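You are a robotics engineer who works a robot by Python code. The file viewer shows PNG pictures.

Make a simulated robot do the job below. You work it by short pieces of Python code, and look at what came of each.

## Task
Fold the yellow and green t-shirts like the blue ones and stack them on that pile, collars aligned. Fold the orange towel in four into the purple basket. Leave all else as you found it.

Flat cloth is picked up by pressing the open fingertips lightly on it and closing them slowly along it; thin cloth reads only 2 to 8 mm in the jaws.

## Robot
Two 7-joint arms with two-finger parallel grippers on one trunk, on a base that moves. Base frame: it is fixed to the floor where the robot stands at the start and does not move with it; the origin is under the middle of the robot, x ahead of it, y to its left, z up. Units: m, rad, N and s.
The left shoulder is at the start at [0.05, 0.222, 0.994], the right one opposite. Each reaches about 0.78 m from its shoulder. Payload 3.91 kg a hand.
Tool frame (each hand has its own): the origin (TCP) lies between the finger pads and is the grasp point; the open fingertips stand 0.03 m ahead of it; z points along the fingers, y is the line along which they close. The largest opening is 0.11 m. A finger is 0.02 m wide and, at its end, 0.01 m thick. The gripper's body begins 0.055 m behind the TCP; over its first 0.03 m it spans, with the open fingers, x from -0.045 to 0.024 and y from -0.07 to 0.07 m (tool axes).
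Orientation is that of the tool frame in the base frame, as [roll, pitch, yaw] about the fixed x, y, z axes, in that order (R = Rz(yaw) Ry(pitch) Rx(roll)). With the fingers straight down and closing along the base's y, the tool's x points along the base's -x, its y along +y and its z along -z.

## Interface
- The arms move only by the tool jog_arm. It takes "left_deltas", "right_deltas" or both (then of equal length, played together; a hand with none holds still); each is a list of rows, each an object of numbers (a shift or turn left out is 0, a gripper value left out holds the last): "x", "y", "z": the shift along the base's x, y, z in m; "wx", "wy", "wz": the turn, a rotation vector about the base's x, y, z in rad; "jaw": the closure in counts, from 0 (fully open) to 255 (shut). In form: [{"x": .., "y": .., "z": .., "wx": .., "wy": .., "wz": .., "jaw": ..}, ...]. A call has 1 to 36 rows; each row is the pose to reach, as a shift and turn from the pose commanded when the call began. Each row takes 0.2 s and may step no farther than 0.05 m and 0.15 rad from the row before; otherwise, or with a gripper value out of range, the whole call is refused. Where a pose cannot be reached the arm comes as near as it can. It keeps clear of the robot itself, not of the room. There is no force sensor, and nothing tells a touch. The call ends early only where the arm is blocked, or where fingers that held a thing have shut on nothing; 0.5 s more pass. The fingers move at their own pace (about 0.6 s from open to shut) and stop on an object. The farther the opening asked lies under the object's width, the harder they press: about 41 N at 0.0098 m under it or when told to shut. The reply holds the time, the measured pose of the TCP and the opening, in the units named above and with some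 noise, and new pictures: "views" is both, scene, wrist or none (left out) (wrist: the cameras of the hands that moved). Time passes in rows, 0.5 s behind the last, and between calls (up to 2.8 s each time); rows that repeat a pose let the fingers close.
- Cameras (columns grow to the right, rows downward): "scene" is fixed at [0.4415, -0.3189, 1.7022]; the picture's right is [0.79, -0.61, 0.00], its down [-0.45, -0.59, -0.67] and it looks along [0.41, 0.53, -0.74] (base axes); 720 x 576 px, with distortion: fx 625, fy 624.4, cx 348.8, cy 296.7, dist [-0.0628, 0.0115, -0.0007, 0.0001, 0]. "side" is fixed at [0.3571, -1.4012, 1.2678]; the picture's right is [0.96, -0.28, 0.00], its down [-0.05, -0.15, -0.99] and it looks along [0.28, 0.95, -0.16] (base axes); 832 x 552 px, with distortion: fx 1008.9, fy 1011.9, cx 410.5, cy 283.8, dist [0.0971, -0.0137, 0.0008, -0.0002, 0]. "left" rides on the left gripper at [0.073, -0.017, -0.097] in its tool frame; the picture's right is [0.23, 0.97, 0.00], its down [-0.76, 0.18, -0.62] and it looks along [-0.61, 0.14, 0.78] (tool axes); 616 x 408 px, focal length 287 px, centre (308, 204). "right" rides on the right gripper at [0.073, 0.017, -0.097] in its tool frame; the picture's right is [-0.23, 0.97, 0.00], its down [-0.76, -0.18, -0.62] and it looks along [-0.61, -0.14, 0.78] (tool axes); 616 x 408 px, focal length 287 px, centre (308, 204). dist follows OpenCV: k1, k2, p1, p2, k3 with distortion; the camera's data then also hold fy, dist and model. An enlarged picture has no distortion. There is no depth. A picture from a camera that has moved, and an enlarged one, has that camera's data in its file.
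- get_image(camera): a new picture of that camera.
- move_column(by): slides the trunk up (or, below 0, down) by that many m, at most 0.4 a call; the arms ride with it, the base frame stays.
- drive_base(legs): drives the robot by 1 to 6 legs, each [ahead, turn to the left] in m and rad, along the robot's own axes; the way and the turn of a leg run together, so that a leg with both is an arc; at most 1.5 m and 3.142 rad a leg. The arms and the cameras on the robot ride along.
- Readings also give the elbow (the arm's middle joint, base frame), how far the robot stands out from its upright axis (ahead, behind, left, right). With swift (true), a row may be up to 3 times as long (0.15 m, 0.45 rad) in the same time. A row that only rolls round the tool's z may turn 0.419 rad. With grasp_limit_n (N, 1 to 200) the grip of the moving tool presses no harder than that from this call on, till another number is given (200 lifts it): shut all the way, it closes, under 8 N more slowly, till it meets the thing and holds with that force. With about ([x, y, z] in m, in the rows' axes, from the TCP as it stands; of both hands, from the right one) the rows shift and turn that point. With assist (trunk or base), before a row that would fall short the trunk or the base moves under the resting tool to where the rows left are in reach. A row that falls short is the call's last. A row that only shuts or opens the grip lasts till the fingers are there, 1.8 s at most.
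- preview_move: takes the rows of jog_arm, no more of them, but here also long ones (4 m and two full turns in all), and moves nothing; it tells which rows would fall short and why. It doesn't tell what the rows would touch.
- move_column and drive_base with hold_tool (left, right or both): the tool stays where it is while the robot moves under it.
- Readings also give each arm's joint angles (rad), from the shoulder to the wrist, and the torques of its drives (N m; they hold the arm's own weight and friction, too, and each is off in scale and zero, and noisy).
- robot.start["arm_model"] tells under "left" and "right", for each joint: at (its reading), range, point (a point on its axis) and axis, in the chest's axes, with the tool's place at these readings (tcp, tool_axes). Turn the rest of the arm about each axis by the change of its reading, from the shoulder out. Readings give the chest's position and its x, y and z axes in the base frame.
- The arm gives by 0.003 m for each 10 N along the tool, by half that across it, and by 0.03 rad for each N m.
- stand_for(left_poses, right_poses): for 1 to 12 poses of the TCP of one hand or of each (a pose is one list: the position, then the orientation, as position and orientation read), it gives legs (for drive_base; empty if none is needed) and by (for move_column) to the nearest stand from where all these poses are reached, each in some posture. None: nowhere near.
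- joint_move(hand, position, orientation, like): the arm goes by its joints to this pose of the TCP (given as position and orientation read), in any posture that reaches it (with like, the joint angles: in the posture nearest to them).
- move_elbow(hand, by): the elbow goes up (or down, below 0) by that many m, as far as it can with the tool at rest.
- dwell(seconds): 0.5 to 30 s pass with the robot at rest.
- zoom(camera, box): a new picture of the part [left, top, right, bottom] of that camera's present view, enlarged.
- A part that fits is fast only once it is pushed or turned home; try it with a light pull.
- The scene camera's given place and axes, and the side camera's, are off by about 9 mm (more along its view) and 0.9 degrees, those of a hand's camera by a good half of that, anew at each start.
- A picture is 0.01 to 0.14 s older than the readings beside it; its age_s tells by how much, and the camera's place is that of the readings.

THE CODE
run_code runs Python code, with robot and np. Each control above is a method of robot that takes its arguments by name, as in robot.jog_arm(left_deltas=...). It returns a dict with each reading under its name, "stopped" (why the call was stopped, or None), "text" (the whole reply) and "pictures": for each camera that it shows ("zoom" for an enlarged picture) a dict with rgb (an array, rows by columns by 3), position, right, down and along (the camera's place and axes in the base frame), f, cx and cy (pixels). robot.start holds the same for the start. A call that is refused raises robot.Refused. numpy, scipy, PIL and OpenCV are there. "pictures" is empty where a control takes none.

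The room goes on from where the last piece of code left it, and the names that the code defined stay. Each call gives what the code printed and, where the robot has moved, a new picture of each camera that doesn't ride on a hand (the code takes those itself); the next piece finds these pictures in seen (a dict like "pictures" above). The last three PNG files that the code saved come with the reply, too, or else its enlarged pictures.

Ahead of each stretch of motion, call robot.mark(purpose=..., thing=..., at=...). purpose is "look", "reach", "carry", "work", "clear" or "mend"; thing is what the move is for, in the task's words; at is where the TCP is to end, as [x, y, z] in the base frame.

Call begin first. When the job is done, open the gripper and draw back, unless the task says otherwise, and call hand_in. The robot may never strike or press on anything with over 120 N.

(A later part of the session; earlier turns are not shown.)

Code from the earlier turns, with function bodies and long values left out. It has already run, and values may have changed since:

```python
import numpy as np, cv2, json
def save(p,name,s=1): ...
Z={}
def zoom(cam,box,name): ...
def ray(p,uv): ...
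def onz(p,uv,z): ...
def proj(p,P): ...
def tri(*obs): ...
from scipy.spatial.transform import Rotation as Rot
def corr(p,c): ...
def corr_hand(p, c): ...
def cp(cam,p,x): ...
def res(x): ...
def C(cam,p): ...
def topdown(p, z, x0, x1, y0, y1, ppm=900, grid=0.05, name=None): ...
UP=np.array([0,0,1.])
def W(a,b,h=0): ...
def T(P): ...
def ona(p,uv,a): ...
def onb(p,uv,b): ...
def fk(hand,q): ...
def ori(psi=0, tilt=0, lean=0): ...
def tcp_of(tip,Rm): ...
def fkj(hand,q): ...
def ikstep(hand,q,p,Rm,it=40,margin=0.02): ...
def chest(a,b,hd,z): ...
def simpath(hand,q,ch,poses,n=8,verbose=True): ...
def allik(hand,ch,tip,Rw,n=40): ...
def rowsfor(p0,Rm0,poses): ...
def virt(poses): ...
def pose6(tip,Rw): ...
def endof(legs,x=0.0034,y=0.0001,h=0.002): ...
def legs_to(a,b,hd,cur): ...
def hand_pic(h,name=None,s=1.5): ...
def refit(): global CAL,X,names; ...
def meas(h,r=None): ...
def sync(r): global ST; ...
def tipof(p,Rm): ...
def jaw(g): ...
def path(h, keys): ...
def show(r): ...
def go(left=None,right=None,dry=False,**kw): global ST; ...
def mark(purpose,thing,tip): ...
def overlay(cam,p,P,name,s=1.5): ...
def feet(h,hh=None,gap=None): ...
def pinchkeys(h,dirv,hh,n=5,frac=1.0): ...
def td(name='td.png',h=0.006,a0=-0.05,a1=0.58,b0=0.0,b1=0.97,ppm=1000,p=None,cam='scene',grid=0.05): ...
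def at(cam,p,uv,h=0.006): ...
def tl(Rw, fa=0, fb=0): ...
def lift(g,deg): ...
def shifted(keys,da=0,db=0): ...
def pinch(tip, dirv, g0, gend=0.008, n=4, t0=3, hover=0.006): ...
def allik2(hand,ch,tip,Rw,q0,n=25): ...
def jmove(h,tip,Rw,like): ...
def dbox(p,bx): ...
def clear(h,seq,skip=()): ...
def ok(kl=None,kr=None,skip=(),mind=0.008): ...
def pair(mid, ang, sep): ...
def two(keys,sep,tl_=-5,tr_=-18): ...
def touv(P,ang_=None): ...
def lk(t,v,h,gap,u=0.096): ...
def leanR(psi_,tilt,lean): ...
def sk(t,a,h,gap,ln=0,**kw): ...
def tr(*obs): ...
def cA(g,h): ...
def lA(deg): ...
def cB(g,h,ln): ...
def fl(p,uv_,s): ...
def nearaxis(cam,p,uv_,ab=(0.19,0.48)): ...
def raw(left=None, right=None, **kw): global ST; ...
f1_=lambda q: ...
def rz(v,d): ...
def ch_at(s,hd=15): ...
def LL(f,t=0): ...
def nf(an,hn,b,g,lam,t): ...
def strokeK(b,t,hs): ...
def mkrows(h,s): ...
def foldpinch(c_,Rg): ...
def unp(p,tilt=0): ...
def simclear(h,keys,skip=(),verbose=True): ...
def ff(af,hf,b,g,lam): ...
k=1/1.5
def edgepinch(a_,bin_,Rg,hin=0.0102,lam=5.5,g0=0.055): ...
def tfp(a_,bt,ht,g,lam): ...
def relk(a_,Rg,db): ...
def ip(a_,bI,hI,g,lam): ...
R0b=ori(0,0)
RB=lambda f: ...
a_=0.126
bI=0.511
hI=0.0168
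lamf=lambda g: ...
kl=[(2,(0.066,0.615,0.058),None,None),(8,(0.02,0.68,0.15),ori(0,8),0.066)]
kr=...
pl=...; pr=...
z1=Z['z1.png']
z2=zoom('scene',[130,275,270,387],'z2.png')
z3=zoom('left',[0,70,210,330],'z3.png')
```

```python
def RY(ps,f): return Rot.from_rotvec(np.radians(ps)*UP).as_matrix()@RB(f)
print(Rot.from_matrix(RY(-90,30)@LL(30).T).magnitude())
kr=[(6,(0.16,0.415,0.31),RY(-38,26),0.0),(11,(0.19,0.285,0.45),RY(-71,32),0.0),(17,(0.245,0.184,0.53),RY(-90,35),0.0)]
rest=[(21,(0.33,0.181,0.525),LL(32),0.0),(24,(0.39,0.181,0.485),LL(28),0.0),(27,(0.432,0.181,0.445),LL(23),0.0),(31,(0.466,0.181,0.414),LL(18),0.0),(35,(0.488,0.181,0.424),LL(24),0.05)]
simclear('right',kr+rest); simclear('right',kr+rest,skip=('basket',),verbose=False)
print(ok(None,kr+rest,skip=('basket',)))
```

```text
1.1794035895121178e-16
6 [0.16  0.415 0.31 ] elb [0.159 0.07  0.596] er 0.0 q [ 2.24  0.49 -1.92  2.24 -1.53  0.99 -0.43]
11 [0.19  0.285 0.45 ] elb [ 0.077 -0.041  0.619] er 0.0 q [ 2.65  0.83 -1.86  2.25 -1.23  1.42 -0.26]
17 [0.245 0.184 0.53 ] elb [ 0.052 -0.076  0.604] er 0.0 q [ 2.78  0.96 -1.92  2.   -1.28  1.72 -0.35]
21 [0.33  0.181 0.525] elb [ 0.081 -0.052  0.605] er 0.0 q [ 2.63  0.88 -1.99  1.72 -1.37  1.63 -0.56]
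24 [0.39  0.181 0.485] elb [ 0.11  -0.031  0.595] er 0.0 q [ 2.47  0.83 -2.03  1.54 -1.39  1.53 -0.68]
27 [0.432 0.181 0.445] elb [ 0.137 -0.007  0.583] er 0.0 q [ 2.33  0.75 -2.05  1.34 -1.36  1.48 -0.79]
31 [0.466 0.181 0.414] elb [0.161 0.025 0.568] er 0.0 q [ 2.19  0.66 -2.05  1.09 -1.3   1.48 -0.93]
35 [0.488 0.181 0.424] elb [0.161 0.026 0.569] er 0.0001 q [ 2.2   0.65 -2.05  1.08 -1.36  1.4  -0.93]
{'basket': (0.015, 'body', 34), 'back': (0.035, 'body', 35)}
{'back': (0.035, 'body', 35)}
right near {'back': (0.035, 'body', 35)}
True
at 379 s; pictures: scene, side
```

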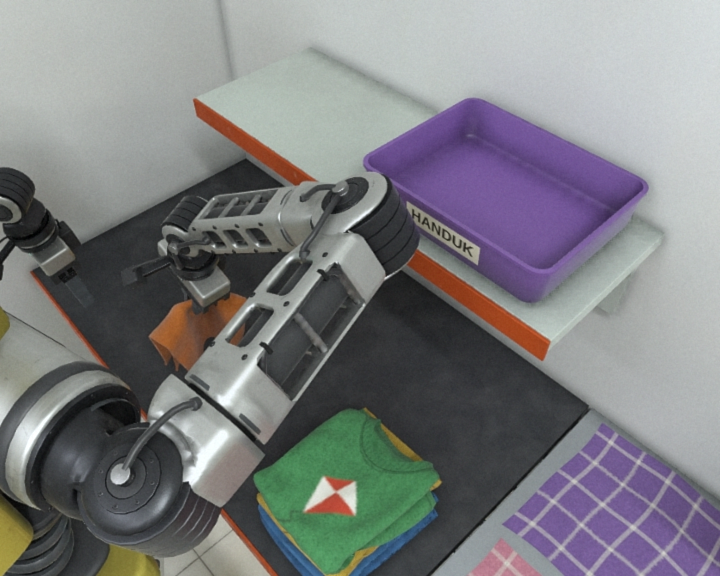

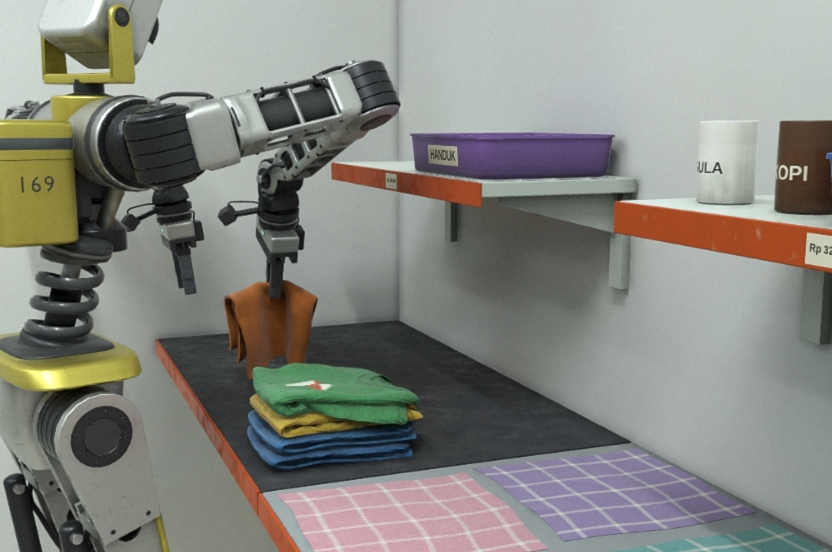

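```python
if ok(None,kr):
    mark('carry','orange towel',(0.245,0.184,0.53)); r=go(None,kr)
    pr=hand_pic('right','r.png')
    z1=zoom('side',[300,50,560,222],'z1.png'); z2=zoom('scene',[330,100,630,340],'z2.png')
```

```text
t 382.7 stopped None
left tip [0.0203 0.6784 0.1506] cmd [0.02 0.68 0.15] gap 0.066 elb [-0.23  0.85  0.44] q [ 1.82  1.4  -2.11  2.41  1.27 -1.24  0.75] tq [3.76, -3.4, 6.17, 0.62, -0.03, 0.1, 0.03]
right tip [0.2444 0.1823 0.5303] cmd [0.245 0.184 0.53 ] gap 0.0099 elb [ 0.06 -0.08  0.6 ] q [ 2.7   0.98 -1.82  2.   -1.31  1.78 -0.34] tq [6.27, -2.94, 3.21, -2.72, -0.65, -0.3, 0.43]
chest [-0.196  0.324  0.432]
at 384 s; pictures: scene, side, r.png, z1.png, z2.png
```

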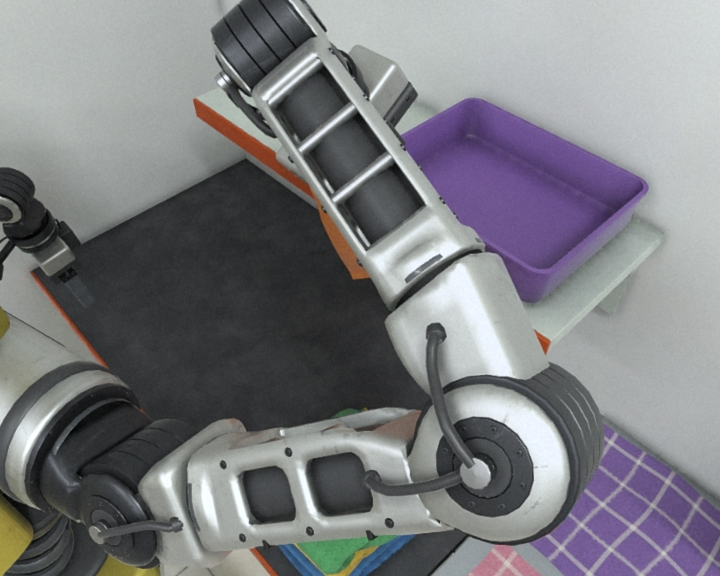

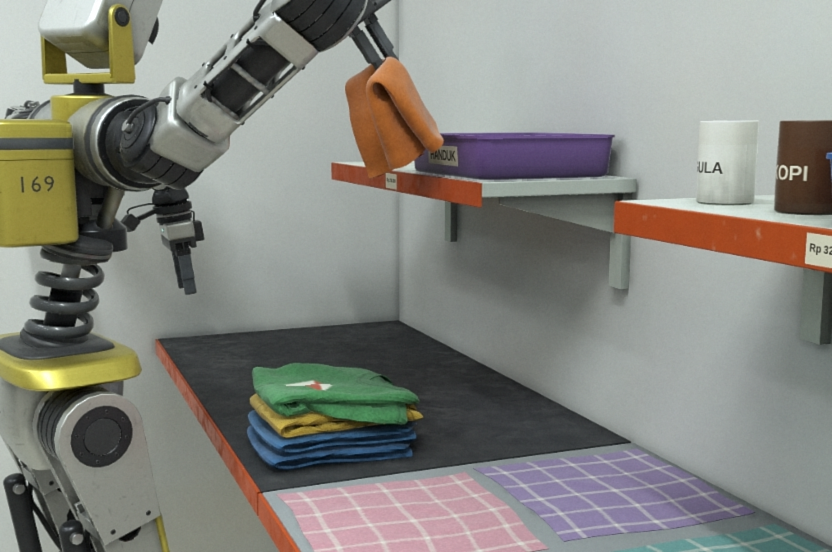

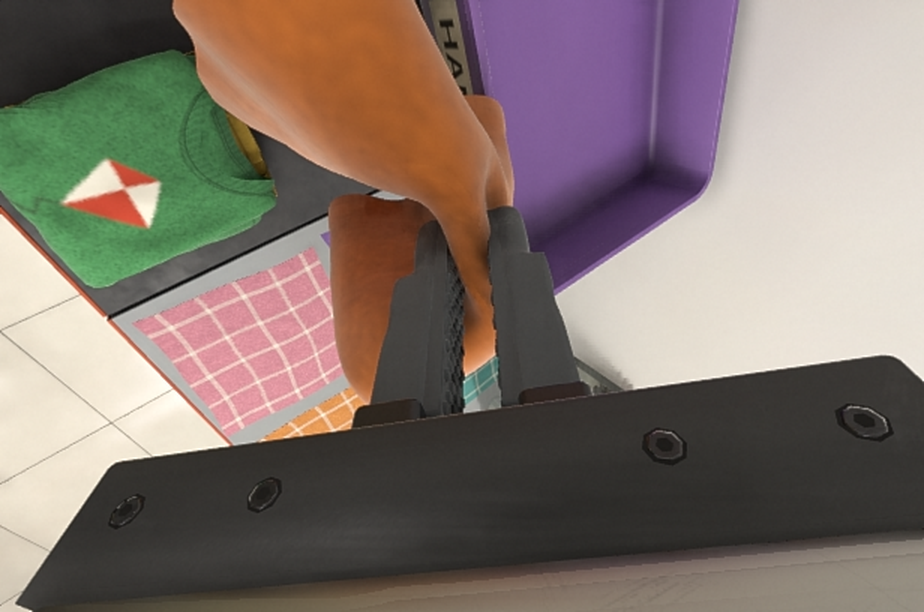

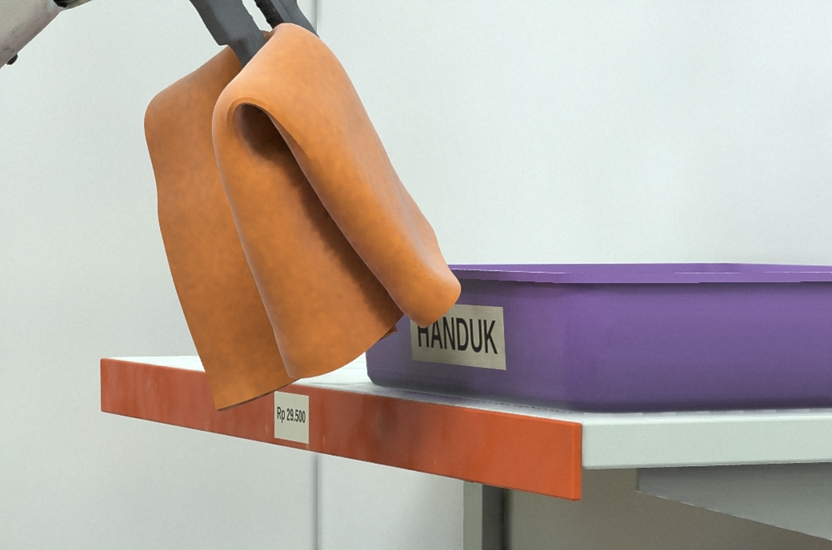

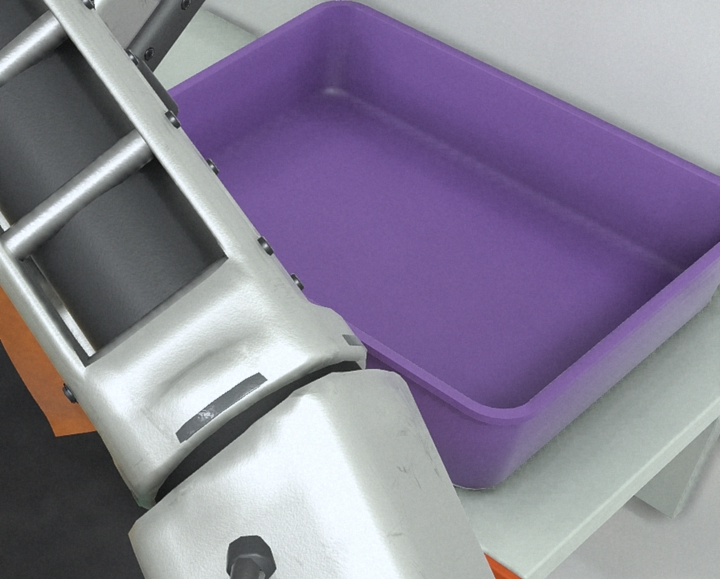

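```python
kr=[(3,(0.268,0.182,0.515),LL(24),0.0),(7,(0.315,0.181,0.511),LL(20),0.0),(12,(0.378,0.181,0.486),LL(17),0.0)]
simclear('right',kr)
if ok(None,kr):
    mark('carry','orange towel',(0.378,0.181,0.486)); r=go(None,kr)
    pr=hand_pic('right','r.png')
    z1=zoom('side',[380,50,640,222],'z1.png'); z2=zoom('scene',[350,85,660,333],'z2.png')
```

```text
3 [0.268 0.182 0.515] elb [ 0.08  -0.061  0.596] er 0.0 q [ 2.61  0.93 -1.86  1.82 -1.23  1.79 -0.45]
7 [0.315 0.181 0.511] elb [ 0.099 -0.041  0.598] er 0.0 q [ 2.52  0.86 -1.89  1.61 -1.25  1.77 -0.59]
12 [0.378 0.181 0.486] elb [ 0.127 -0.012  0.592] er 0.0 q [ 2.38  0.77 -1.93  1.36 -1.29  1.71 -0.76]
{}
t 388.6 stopped None
left tip [0.0203 0.6786 0.1506] cmd [0.02 0.68 0.15] gap 0.066 elb [-0.23  0.85  0.44] q [ 1.82  1.4  -2.11  2.41  1.28 -1.24  0.75] tq [3.61, -3.05, 6.12, 0.45, -0.01, 0.11, 0.04]
right tip [0.3781 0.1803 0.4863] cmd [0.378 0.181 0.486] gap 0.0099 elb [ 0.12 -0.01  0.59] q [ 2.39  0.77 -1.94  1.36 -1.28  1.7  -0.76] tq [11.71, -2.37, 4.42, -0.79, -0.09, -0.29, 0.27]
chest [-0.196  0.324  0.432]
at 390 s; pictures: scene, side, r.png, z1.png, z2.png
```

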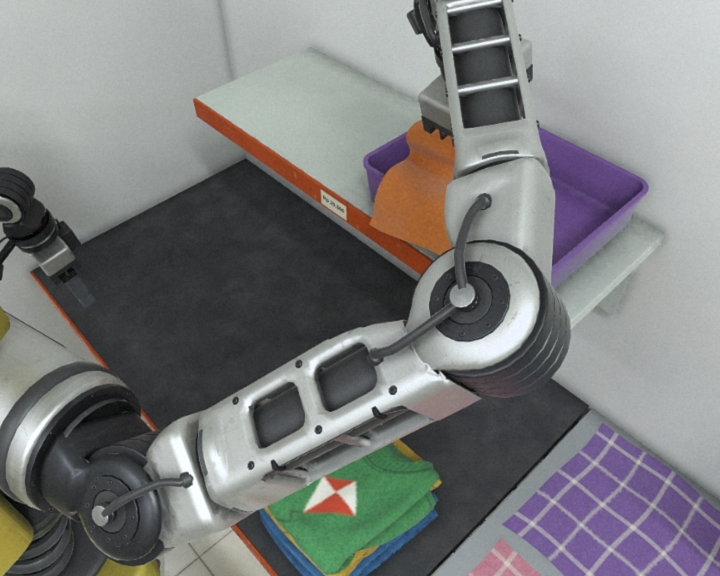

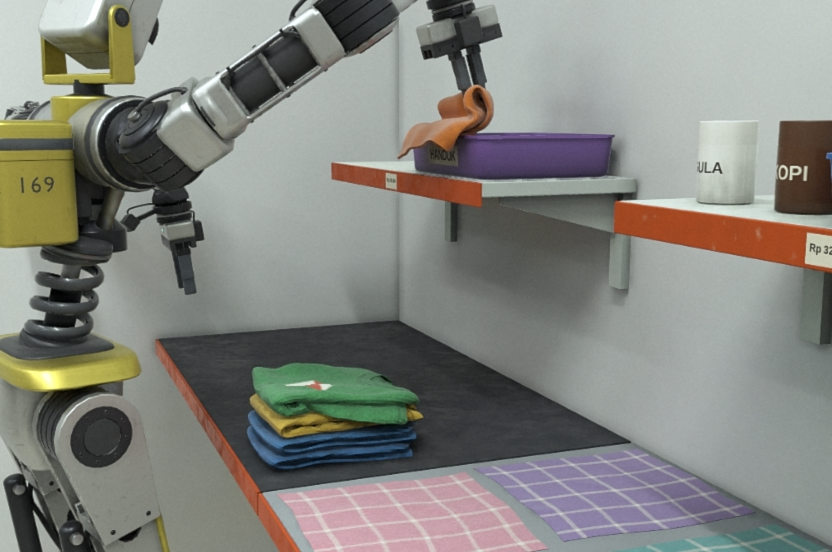

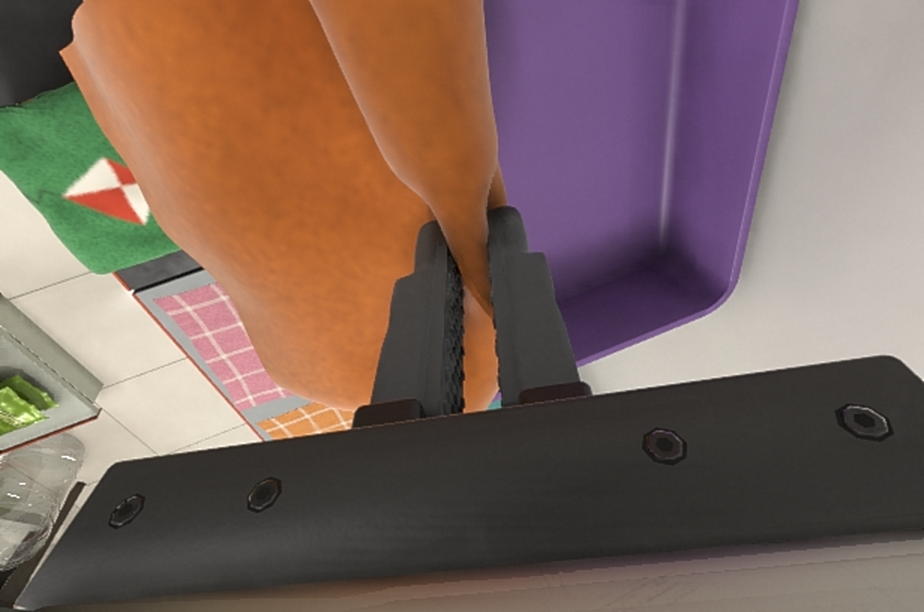

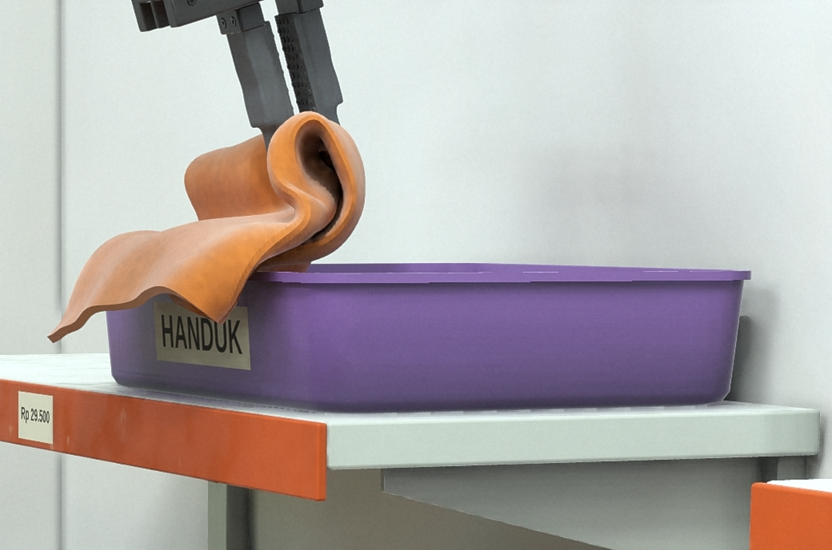

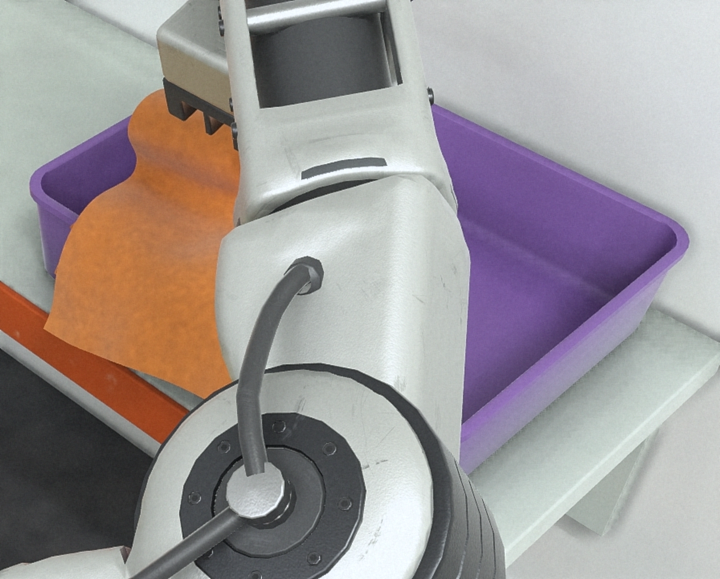

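```python
z3=zoom('side',[385,75,515,161],'z3.png')
p=C('side',z1)
print('R corner',onb(p,(220,322),0.10).round(3),'spine R end',onb(p,(312,113),0.09).round(3))
print('L corner',tr(('side',z1,(52,340)),('scene',z2,(44,328))))
print([at('right',pr,np.array(uv)*k,hh) for uv,hh in [((661,255),0.39),((727,295),0.444),((797,5),0.444)]])
```

```text
R corner [0.297 0.1   0.422] spine R end [0.336 0.09  0.511]
L corner (array([0.278, 0.254, 0.409]), [0.0003, 0.0003])
[array([0.527, 0.058, 0.39 ]), array([0.533, 0.055, 0.444]), array([0.54 , 0.204, 0.444])]
at 390 s; pictures: z3.png
```

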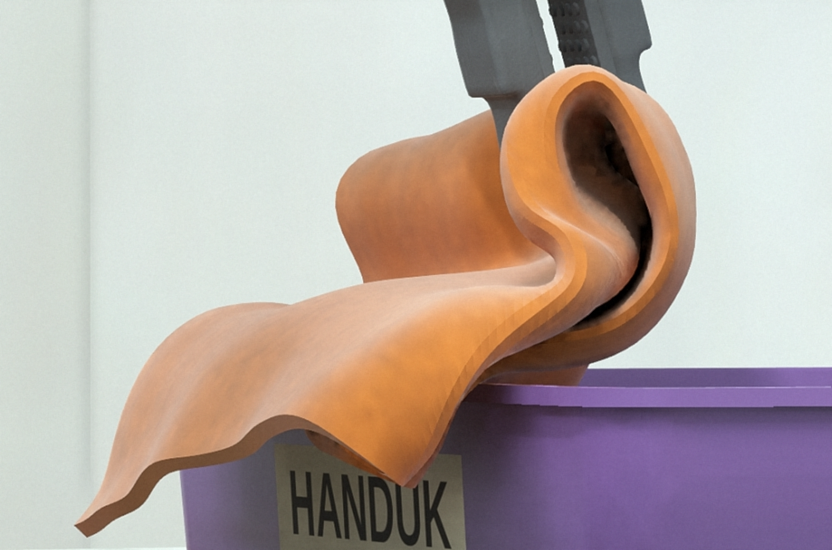

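```python
kr=[(4,(0.422,0.182,0.465),LL(16),0.0),(8,(0.458,0.182,0.440),LL(16),0.0),(12,(0.471,0.182,0.417),LL(16),0.0)]
simclear('right',kr)
if ok(None,kr,mind=0.005):
    mark('carry','orange towel',(0.471,0.182,0.417)); r=go(None,kr)
    pr=hand_pic('right','r.png')
    z1=zoom('side',[400,60,640,219],'z1.png'); z2=zoom('scene',[350,85,660,333],'z2.png')
```

```text
4 [0.422 0.182 0.465] elb [0.146 0.013 0.584] er 0.0 q [ 2.28  0.69 -1.96  1.16 -1.3   1.65 -0.88]
8 [0.458 0.182 0.44 ] elb [0.163 0.034 0.572] er 0.0002 q [ 2.19  0.63 -1.97  1.01 -1.31  1.59 -0.97]
12 [0.471 0.182 0.417] elb [0.169 0.038 0.561] er 0.0 q [ 2.14  0.62 -1.98  0.98 -1.32  1.55 -0.98]
{'basket': (0.024, 'body', 12), 'back': (0.037, 'body', 12)}
right near {'basket': (0.024, 'body', 12), 'back': (0.037, 'body', 12)}
t 392.4 stopped None
left tip [0.0203 0.6785 0.1506] cmd [0.02 0.68 0.15] gap 0.066 elb [-0.23  0.85  0.44] q [ 1.82  1.4  -2.11  2.41  1.28 -1.24  0.75] tq [3.71, -3.16, 6.11, 0.52, -0.04, 0.1, 0.03]
right tip [0.471  0.1807 0.417 ] cmd [0.471 0.182 0.417] gap 0.0099 elb [0.17 0.04 0.56] q [ 2.13  0.63 -1.96  0.99 -1.34  1.55 -0.98] tq [13.91, -1.39, 3.95, -0.5, 0.08, -0.25, 0.19]
chest [-0.196  0.324  0.432]
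at 393 s; pictures: scene, side, r.png, z1.png, z2.png
```

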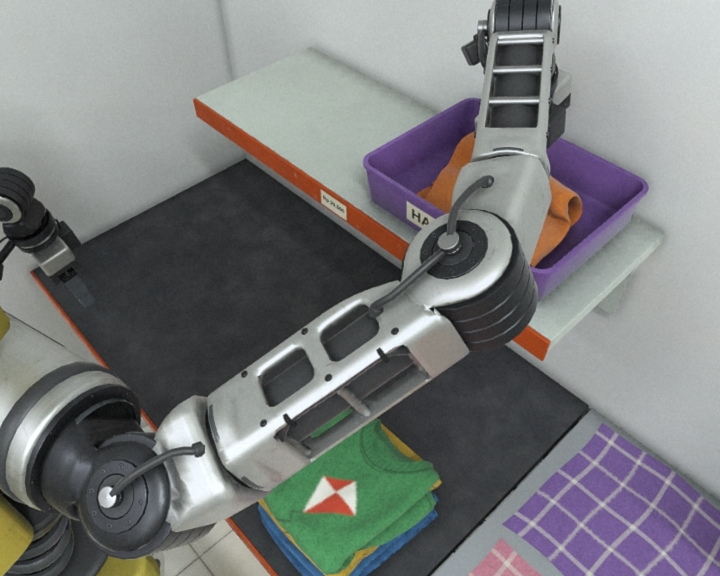

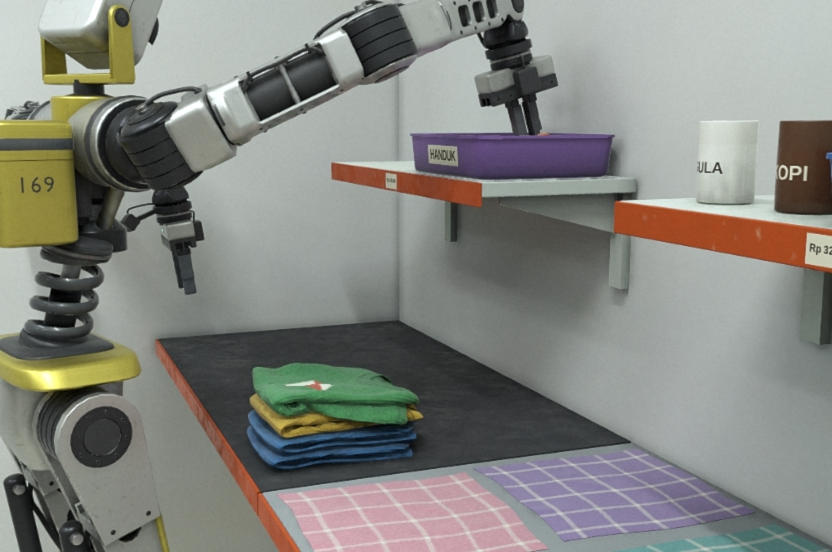

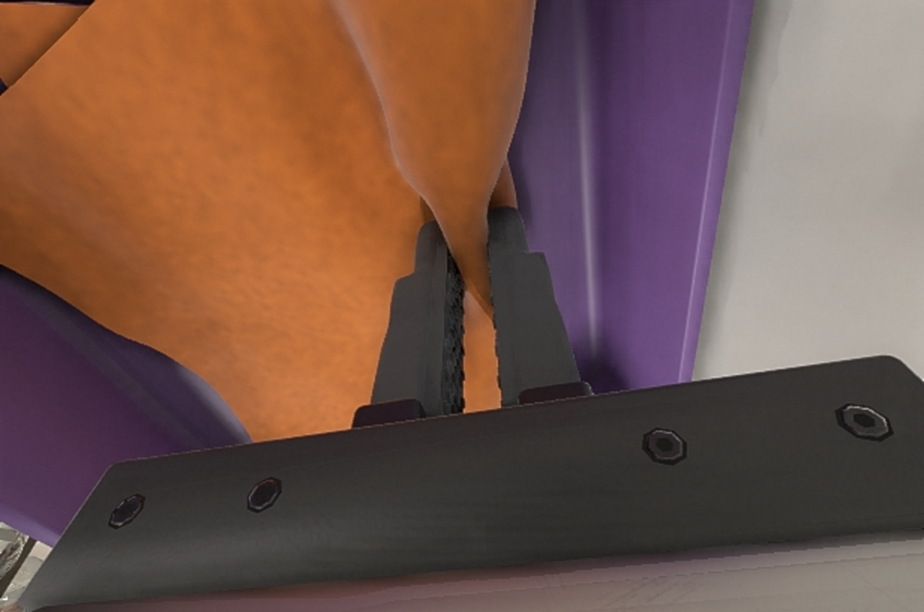

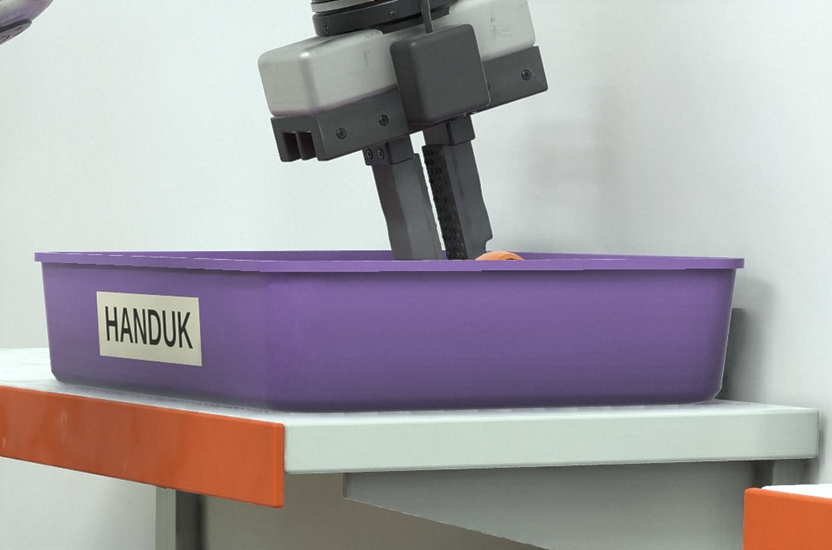

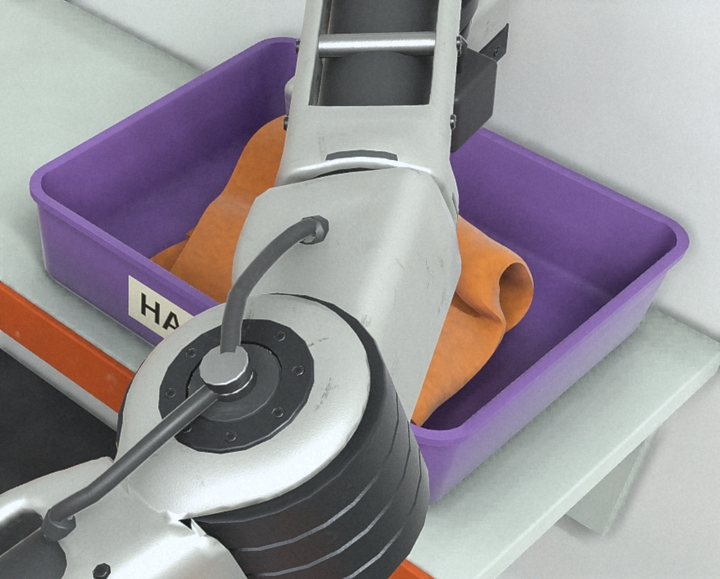

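```python
a1=td('t1.png',0.405,0.28,0.58,0.0,0.38,1800,p=pr,cam='right',grid=0.02);
a2=td('t1.png',0.405,0.28,0.58,0.0,0.38,1800,p=z2,cam='scene',grid=0.02);
save(np.hstack([a1,a2]),'t1.png')
z3=zoom('right',[0,0,240,330],'z3.png')
```

```text
at 393 s; pictures: t1.png, z3.png
```

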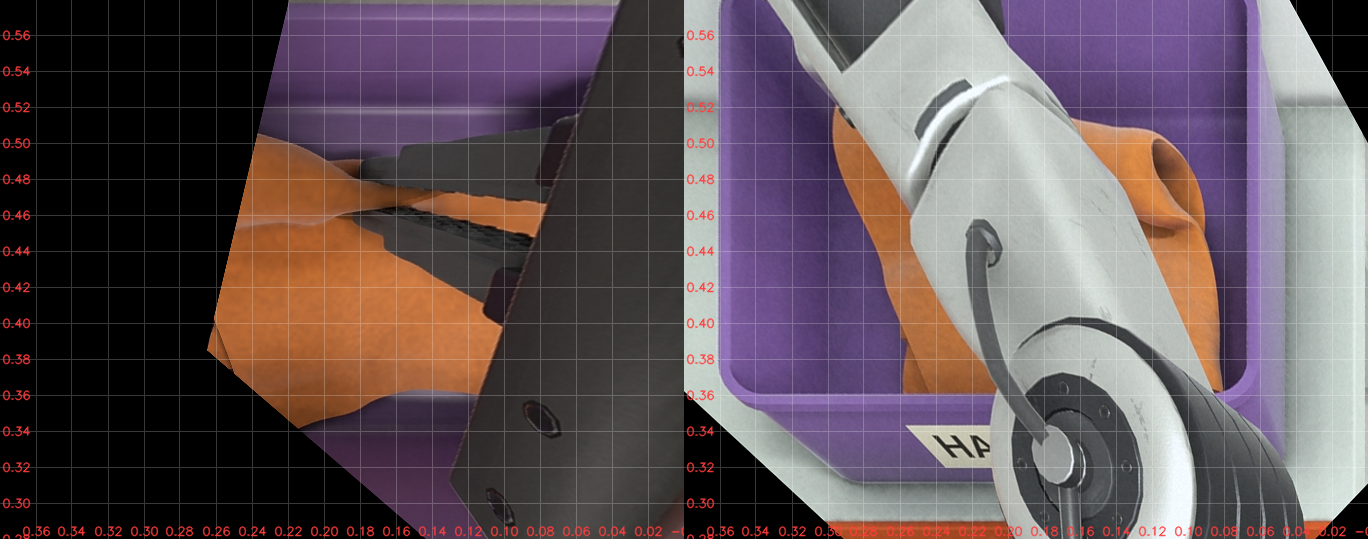

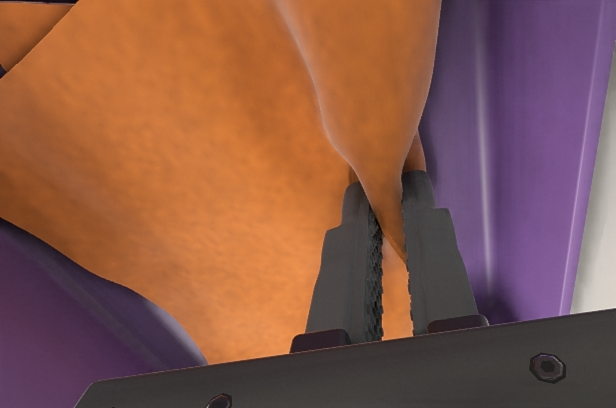

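```python
def nip(an,hn,g,lam):
    l=np.radians(lam); return (an+g/2*np.cos(l),0.182,hn+g/2*np.sin(l))
kr=[(1,nip(0.4675,0.416,0.020,17),LL(17),0.017),(2,nip(0.469,0.417,0.034,19),LL(19),0.030),(3,nip(0.470,0.419,0.046,21),LL(21),0.043),(4,nip(0.471,0.422,0.046,22),LL(22),0.046),
    (6,nip(0.468,0.445,0.046,23),LL(23),0.046),(10,(0.452,0.182,0.515),LL(26),0.06)]
simclear('right',kr)
if ok(None,kr,mind=0.005):
    mark('clear','orange towel',(0.452,0.182,0.515)); r=go(None,kr)
    pr=hand_pic('right','r.png')
    z2=zoom('scene',[350,85,660,333],'z2.png')
    a1=td('t1.png',0.405,0.28,0.58,0.0,0.38,1800,p=pr,cam='right',grid=0.02);
    a2=td('t1.png',0.405,0.28,0.58,0.0,0.38,1800,p=z2,cam='scene',grid=0.02);
    save(np.hstack([a1,a2]),'t1.png')
```

```text
1 [0.477 0.182 0.419] elb [0.171 0.04  0.559] er 0.0001 q [ 2.13  0.61 -1.95  0.96 -1.34  1.54 -0.99]
2 [0.485 0.182 0.423] elb [0.171 0.041 0.56 ] er 0.0002 q [ 2.13  0.61 -1.96  0.95 -1.36  1.52 -0.99]
3 [0.491 0.182 0.427] elb [0.171 0.041 0.561] er 0.0001 q [ 2.13  0.61 -1.96  0.95 -1.38  1.49 -0.99]
4 [0.492 0.182 0.431] elb [0.17  0.039 0.562] er 0.0001 q [ 2.14  0.61 -1.96  0.97 -1.38  1.48 -0.98]
6 [0.489 0.182 0.454] elb [0.166 0.042 0.571] er 0.0002 q [ 2.18  0.6  -1.95  0.95 -1.38  1.51 -0.99]
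10 [0.452 0.182 0.515] elb [0.142 0.025 0.597] er 0.0 q [ 2.32  0.64 -1.93  1.06 -1.39  1.59 -0.93]
{'basket': (0.025, 'body', 1), 'back': (0.026, 'body', 3)}
right near {'basket': (0.025, 'body', 1), 'back': (0.026, 'body', 3)}
t 395.1 stopped None
left tip [0.0205 0.6786 0.1505] cmd [0.02 0.68 0.15] gap 0.066 elb [-0.23  0.85  0.44] q [ 1.82  1.4  -2.11  2.41  1.28 -1.24  0.75] tq [3.79, -2.92, 6.15, 0.65, -0.03, 0.11, 0.02]
right tip [0.4515 0.1808 0.5149] cmd [0.452 0.182 0.515] gap 0.0598 elb [0.14 0.02 0.6 ] q [ 2.33  0.64 -1.95  1.07 -1.38  1.59 -0.93] tq [13.52, -2.27, 4.14, -0.71, -0.26, -0.51, 0.26]
chest [-0.196  0.325  0.432]
at 395 s; pictures: scene, side, r.png, z2.png, t1.png
```

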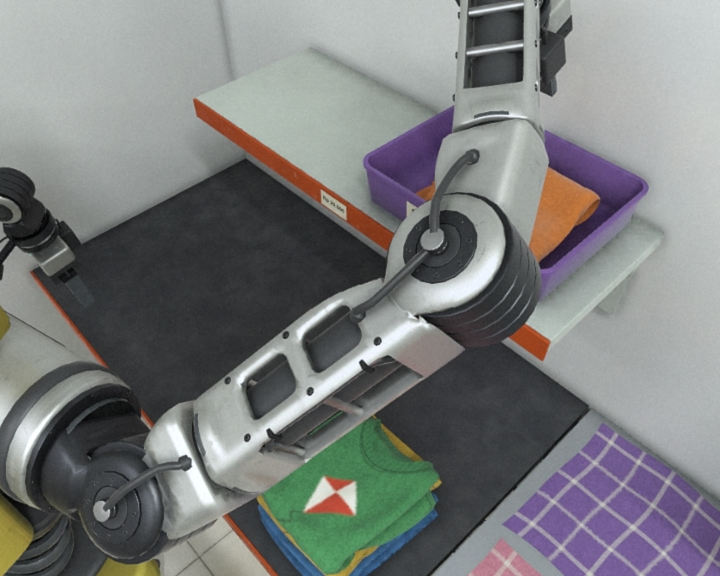

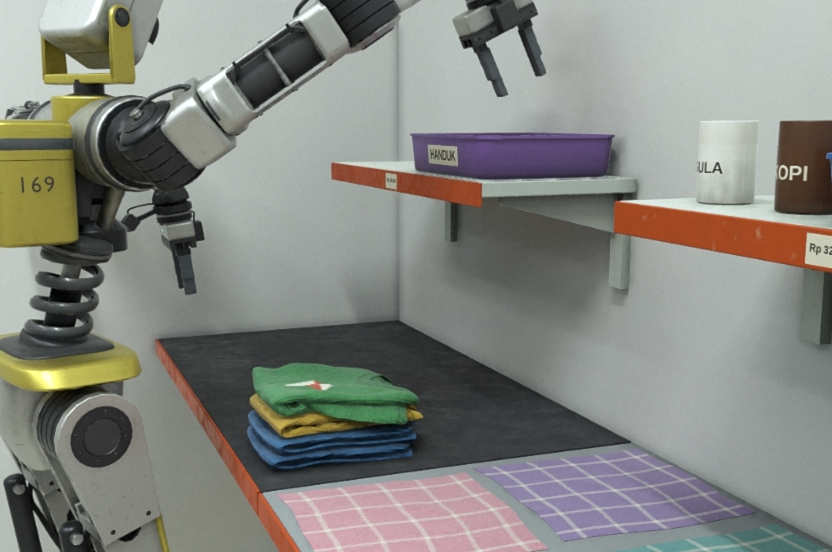

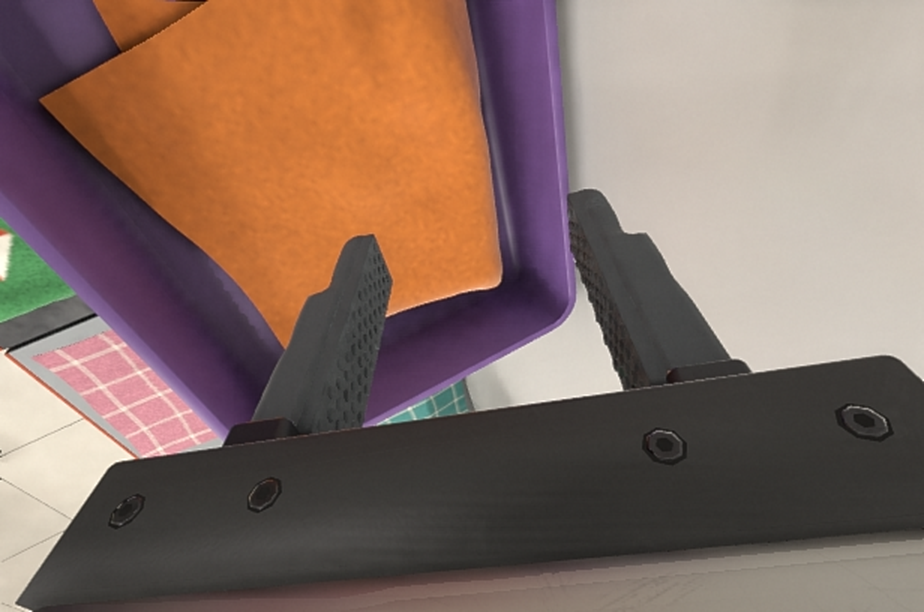

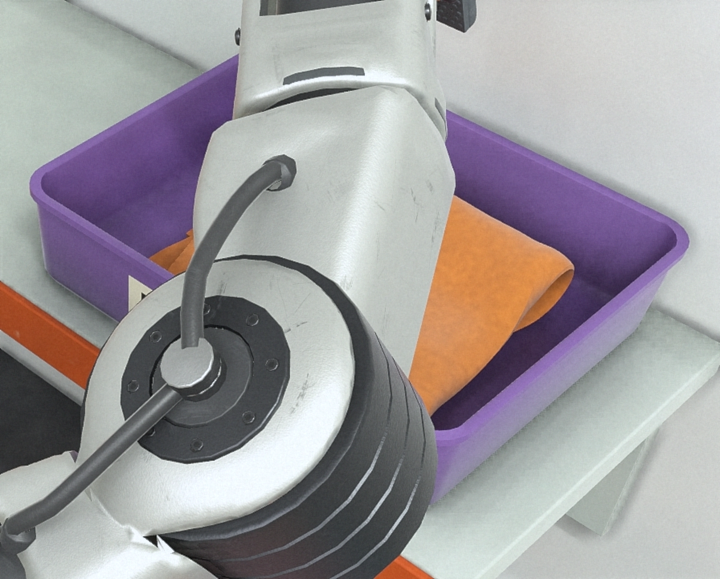

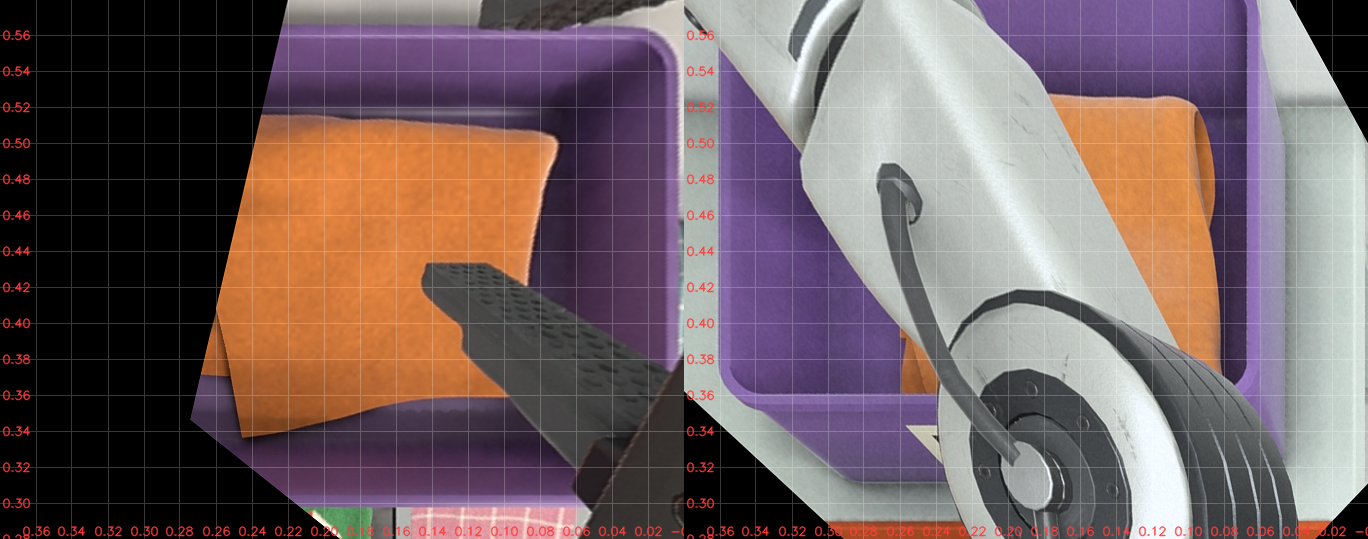

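```python
kr=[(7,(0.385,0.265,0.535),LL(30),0.07)]
if ok(None,kr):
    mark('clear','orange towel',(0.385,0.265,0.535)); r=go(None,kr)
    pr=hand_pic('right','r.png')
    z2=zoom('scene',[350,85,660,333],'z2.png')
    a1=td('t1.png',0.405,0.28,0.58,0.0,0.38,1800,p=pr,cam='right',grid=0.02);
    a2=td('t1.png',0.405,0.28,0.58,0.0,0.38,1800,p=z2,cam='scene',grid=0.02);
    save(np.hstack([a1,a2]),'t1.png')
```

```text
t 396.9 stopped None
left tip [0.0203 0.6785 0.1506] cmd [0.02 0.68 0.15] gap 0.066 elb [-0.23  0.85  0.44] q [ 1.81  1.4  -2.11  2.41  1.27 -1.24  0.75] tq [3.74, -2.96, 6.22, 0.64, -0.05, 0.11, 0.04]
right tip [0.3842 0.2641 0.5351] cmd [0.385 0.265 0.535] gap 0.0687 elb [0.12 0.04 0.63] q [ 2.44  0.57 -1.92  1.34 -1.35  1.6  -0.6 ] tq [11.67, -0.84, 4.05, -2.18, -0.21, -0.33, 0.2]
chest [-0.196  0.324  0.432]
at 397 s; pictures: scene, side, r.png, z2.png, t1.png
```

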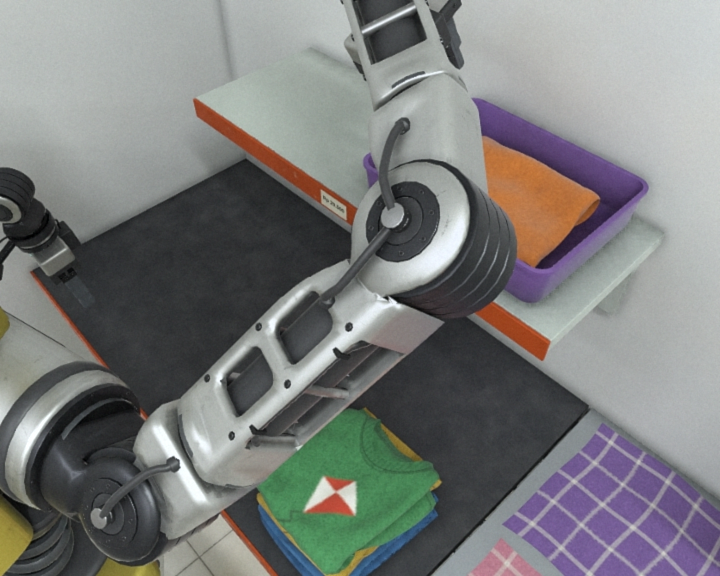

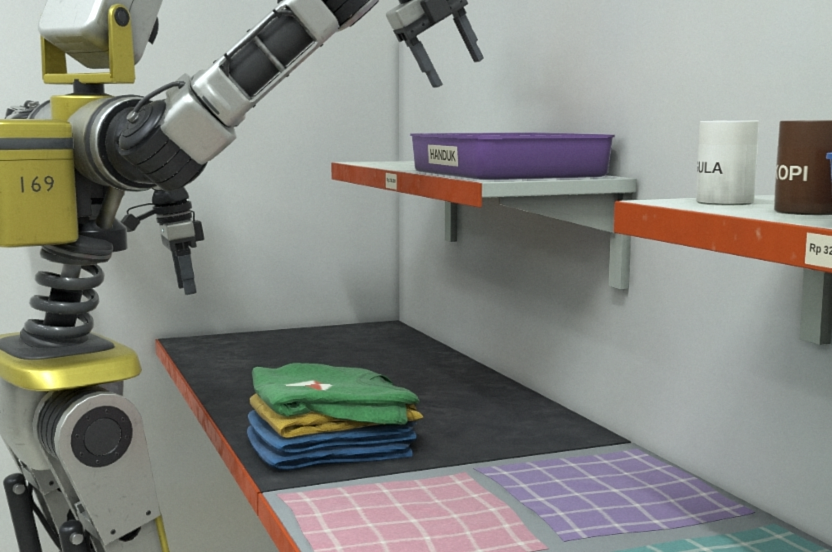

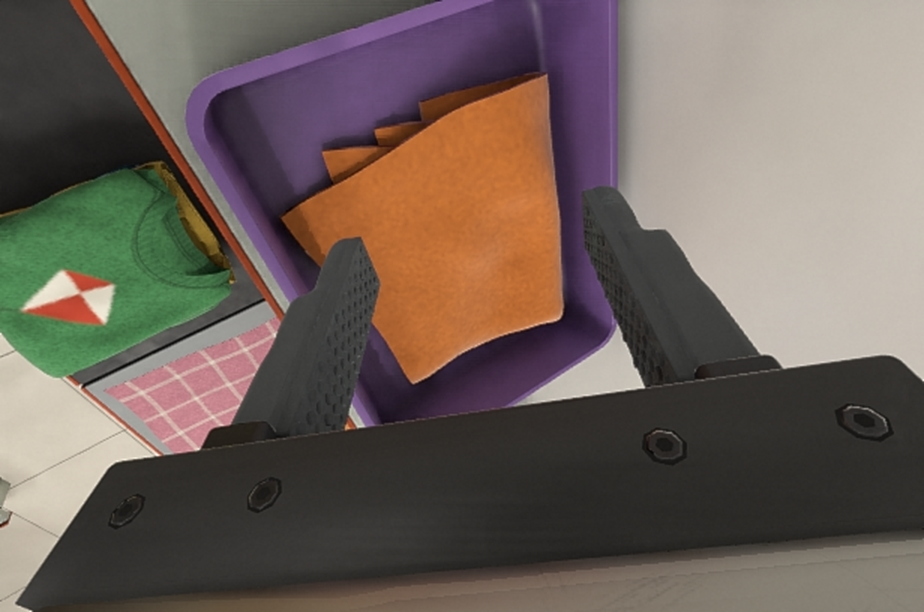

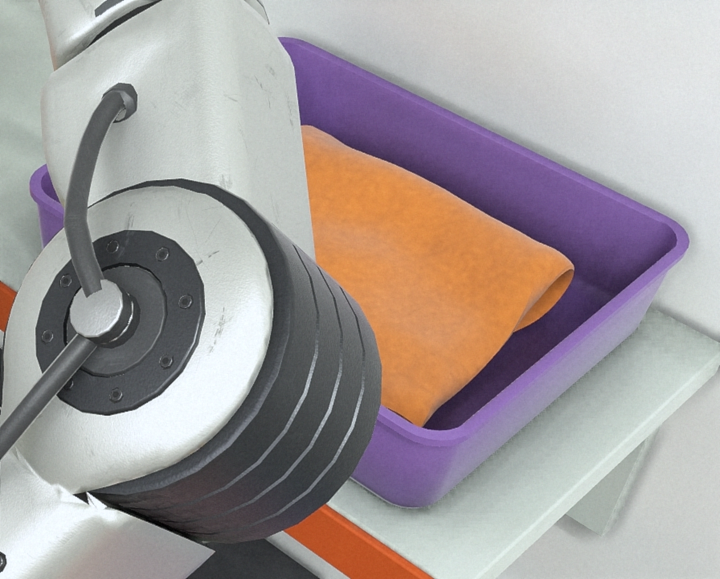

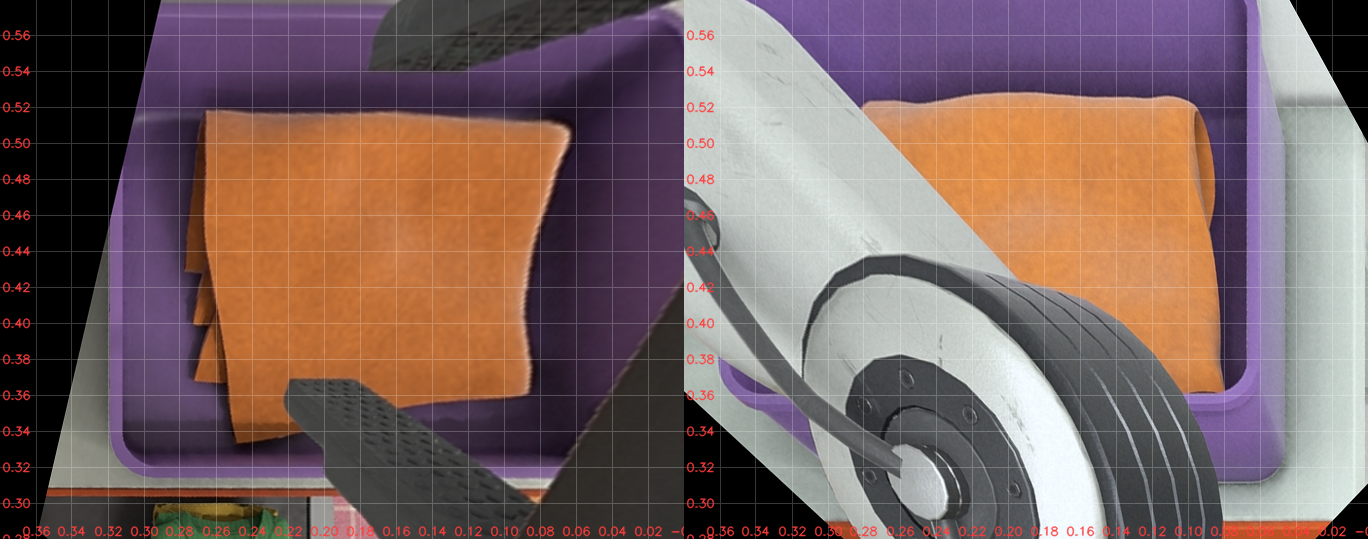

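```python
z3=zoom('right',[170,25,390,170],'z3.png')
a1=td('t1.png',0.391,0.31,0.55,0.20,0.33,4000,p=z3,cam='right',grid=0.01)
print({n:np.round(j['range'],2).tolist() for n,j in enumerate(robot.start['arm_model']['right']['joints'])} if 'joints' in robot.start['arm_model']['right'] else robot.start['arm_model']['right'].keys())
print(T(C('right',pr)['position']))
```

```text
dict_keys(['at', 'range', 'point', 'axis', 'slides', 'tcp', 'tool_axes'])
[0.33294327 0.33354796 0.64948348]
at 397 s; pictures: z3.png, t1.png
```

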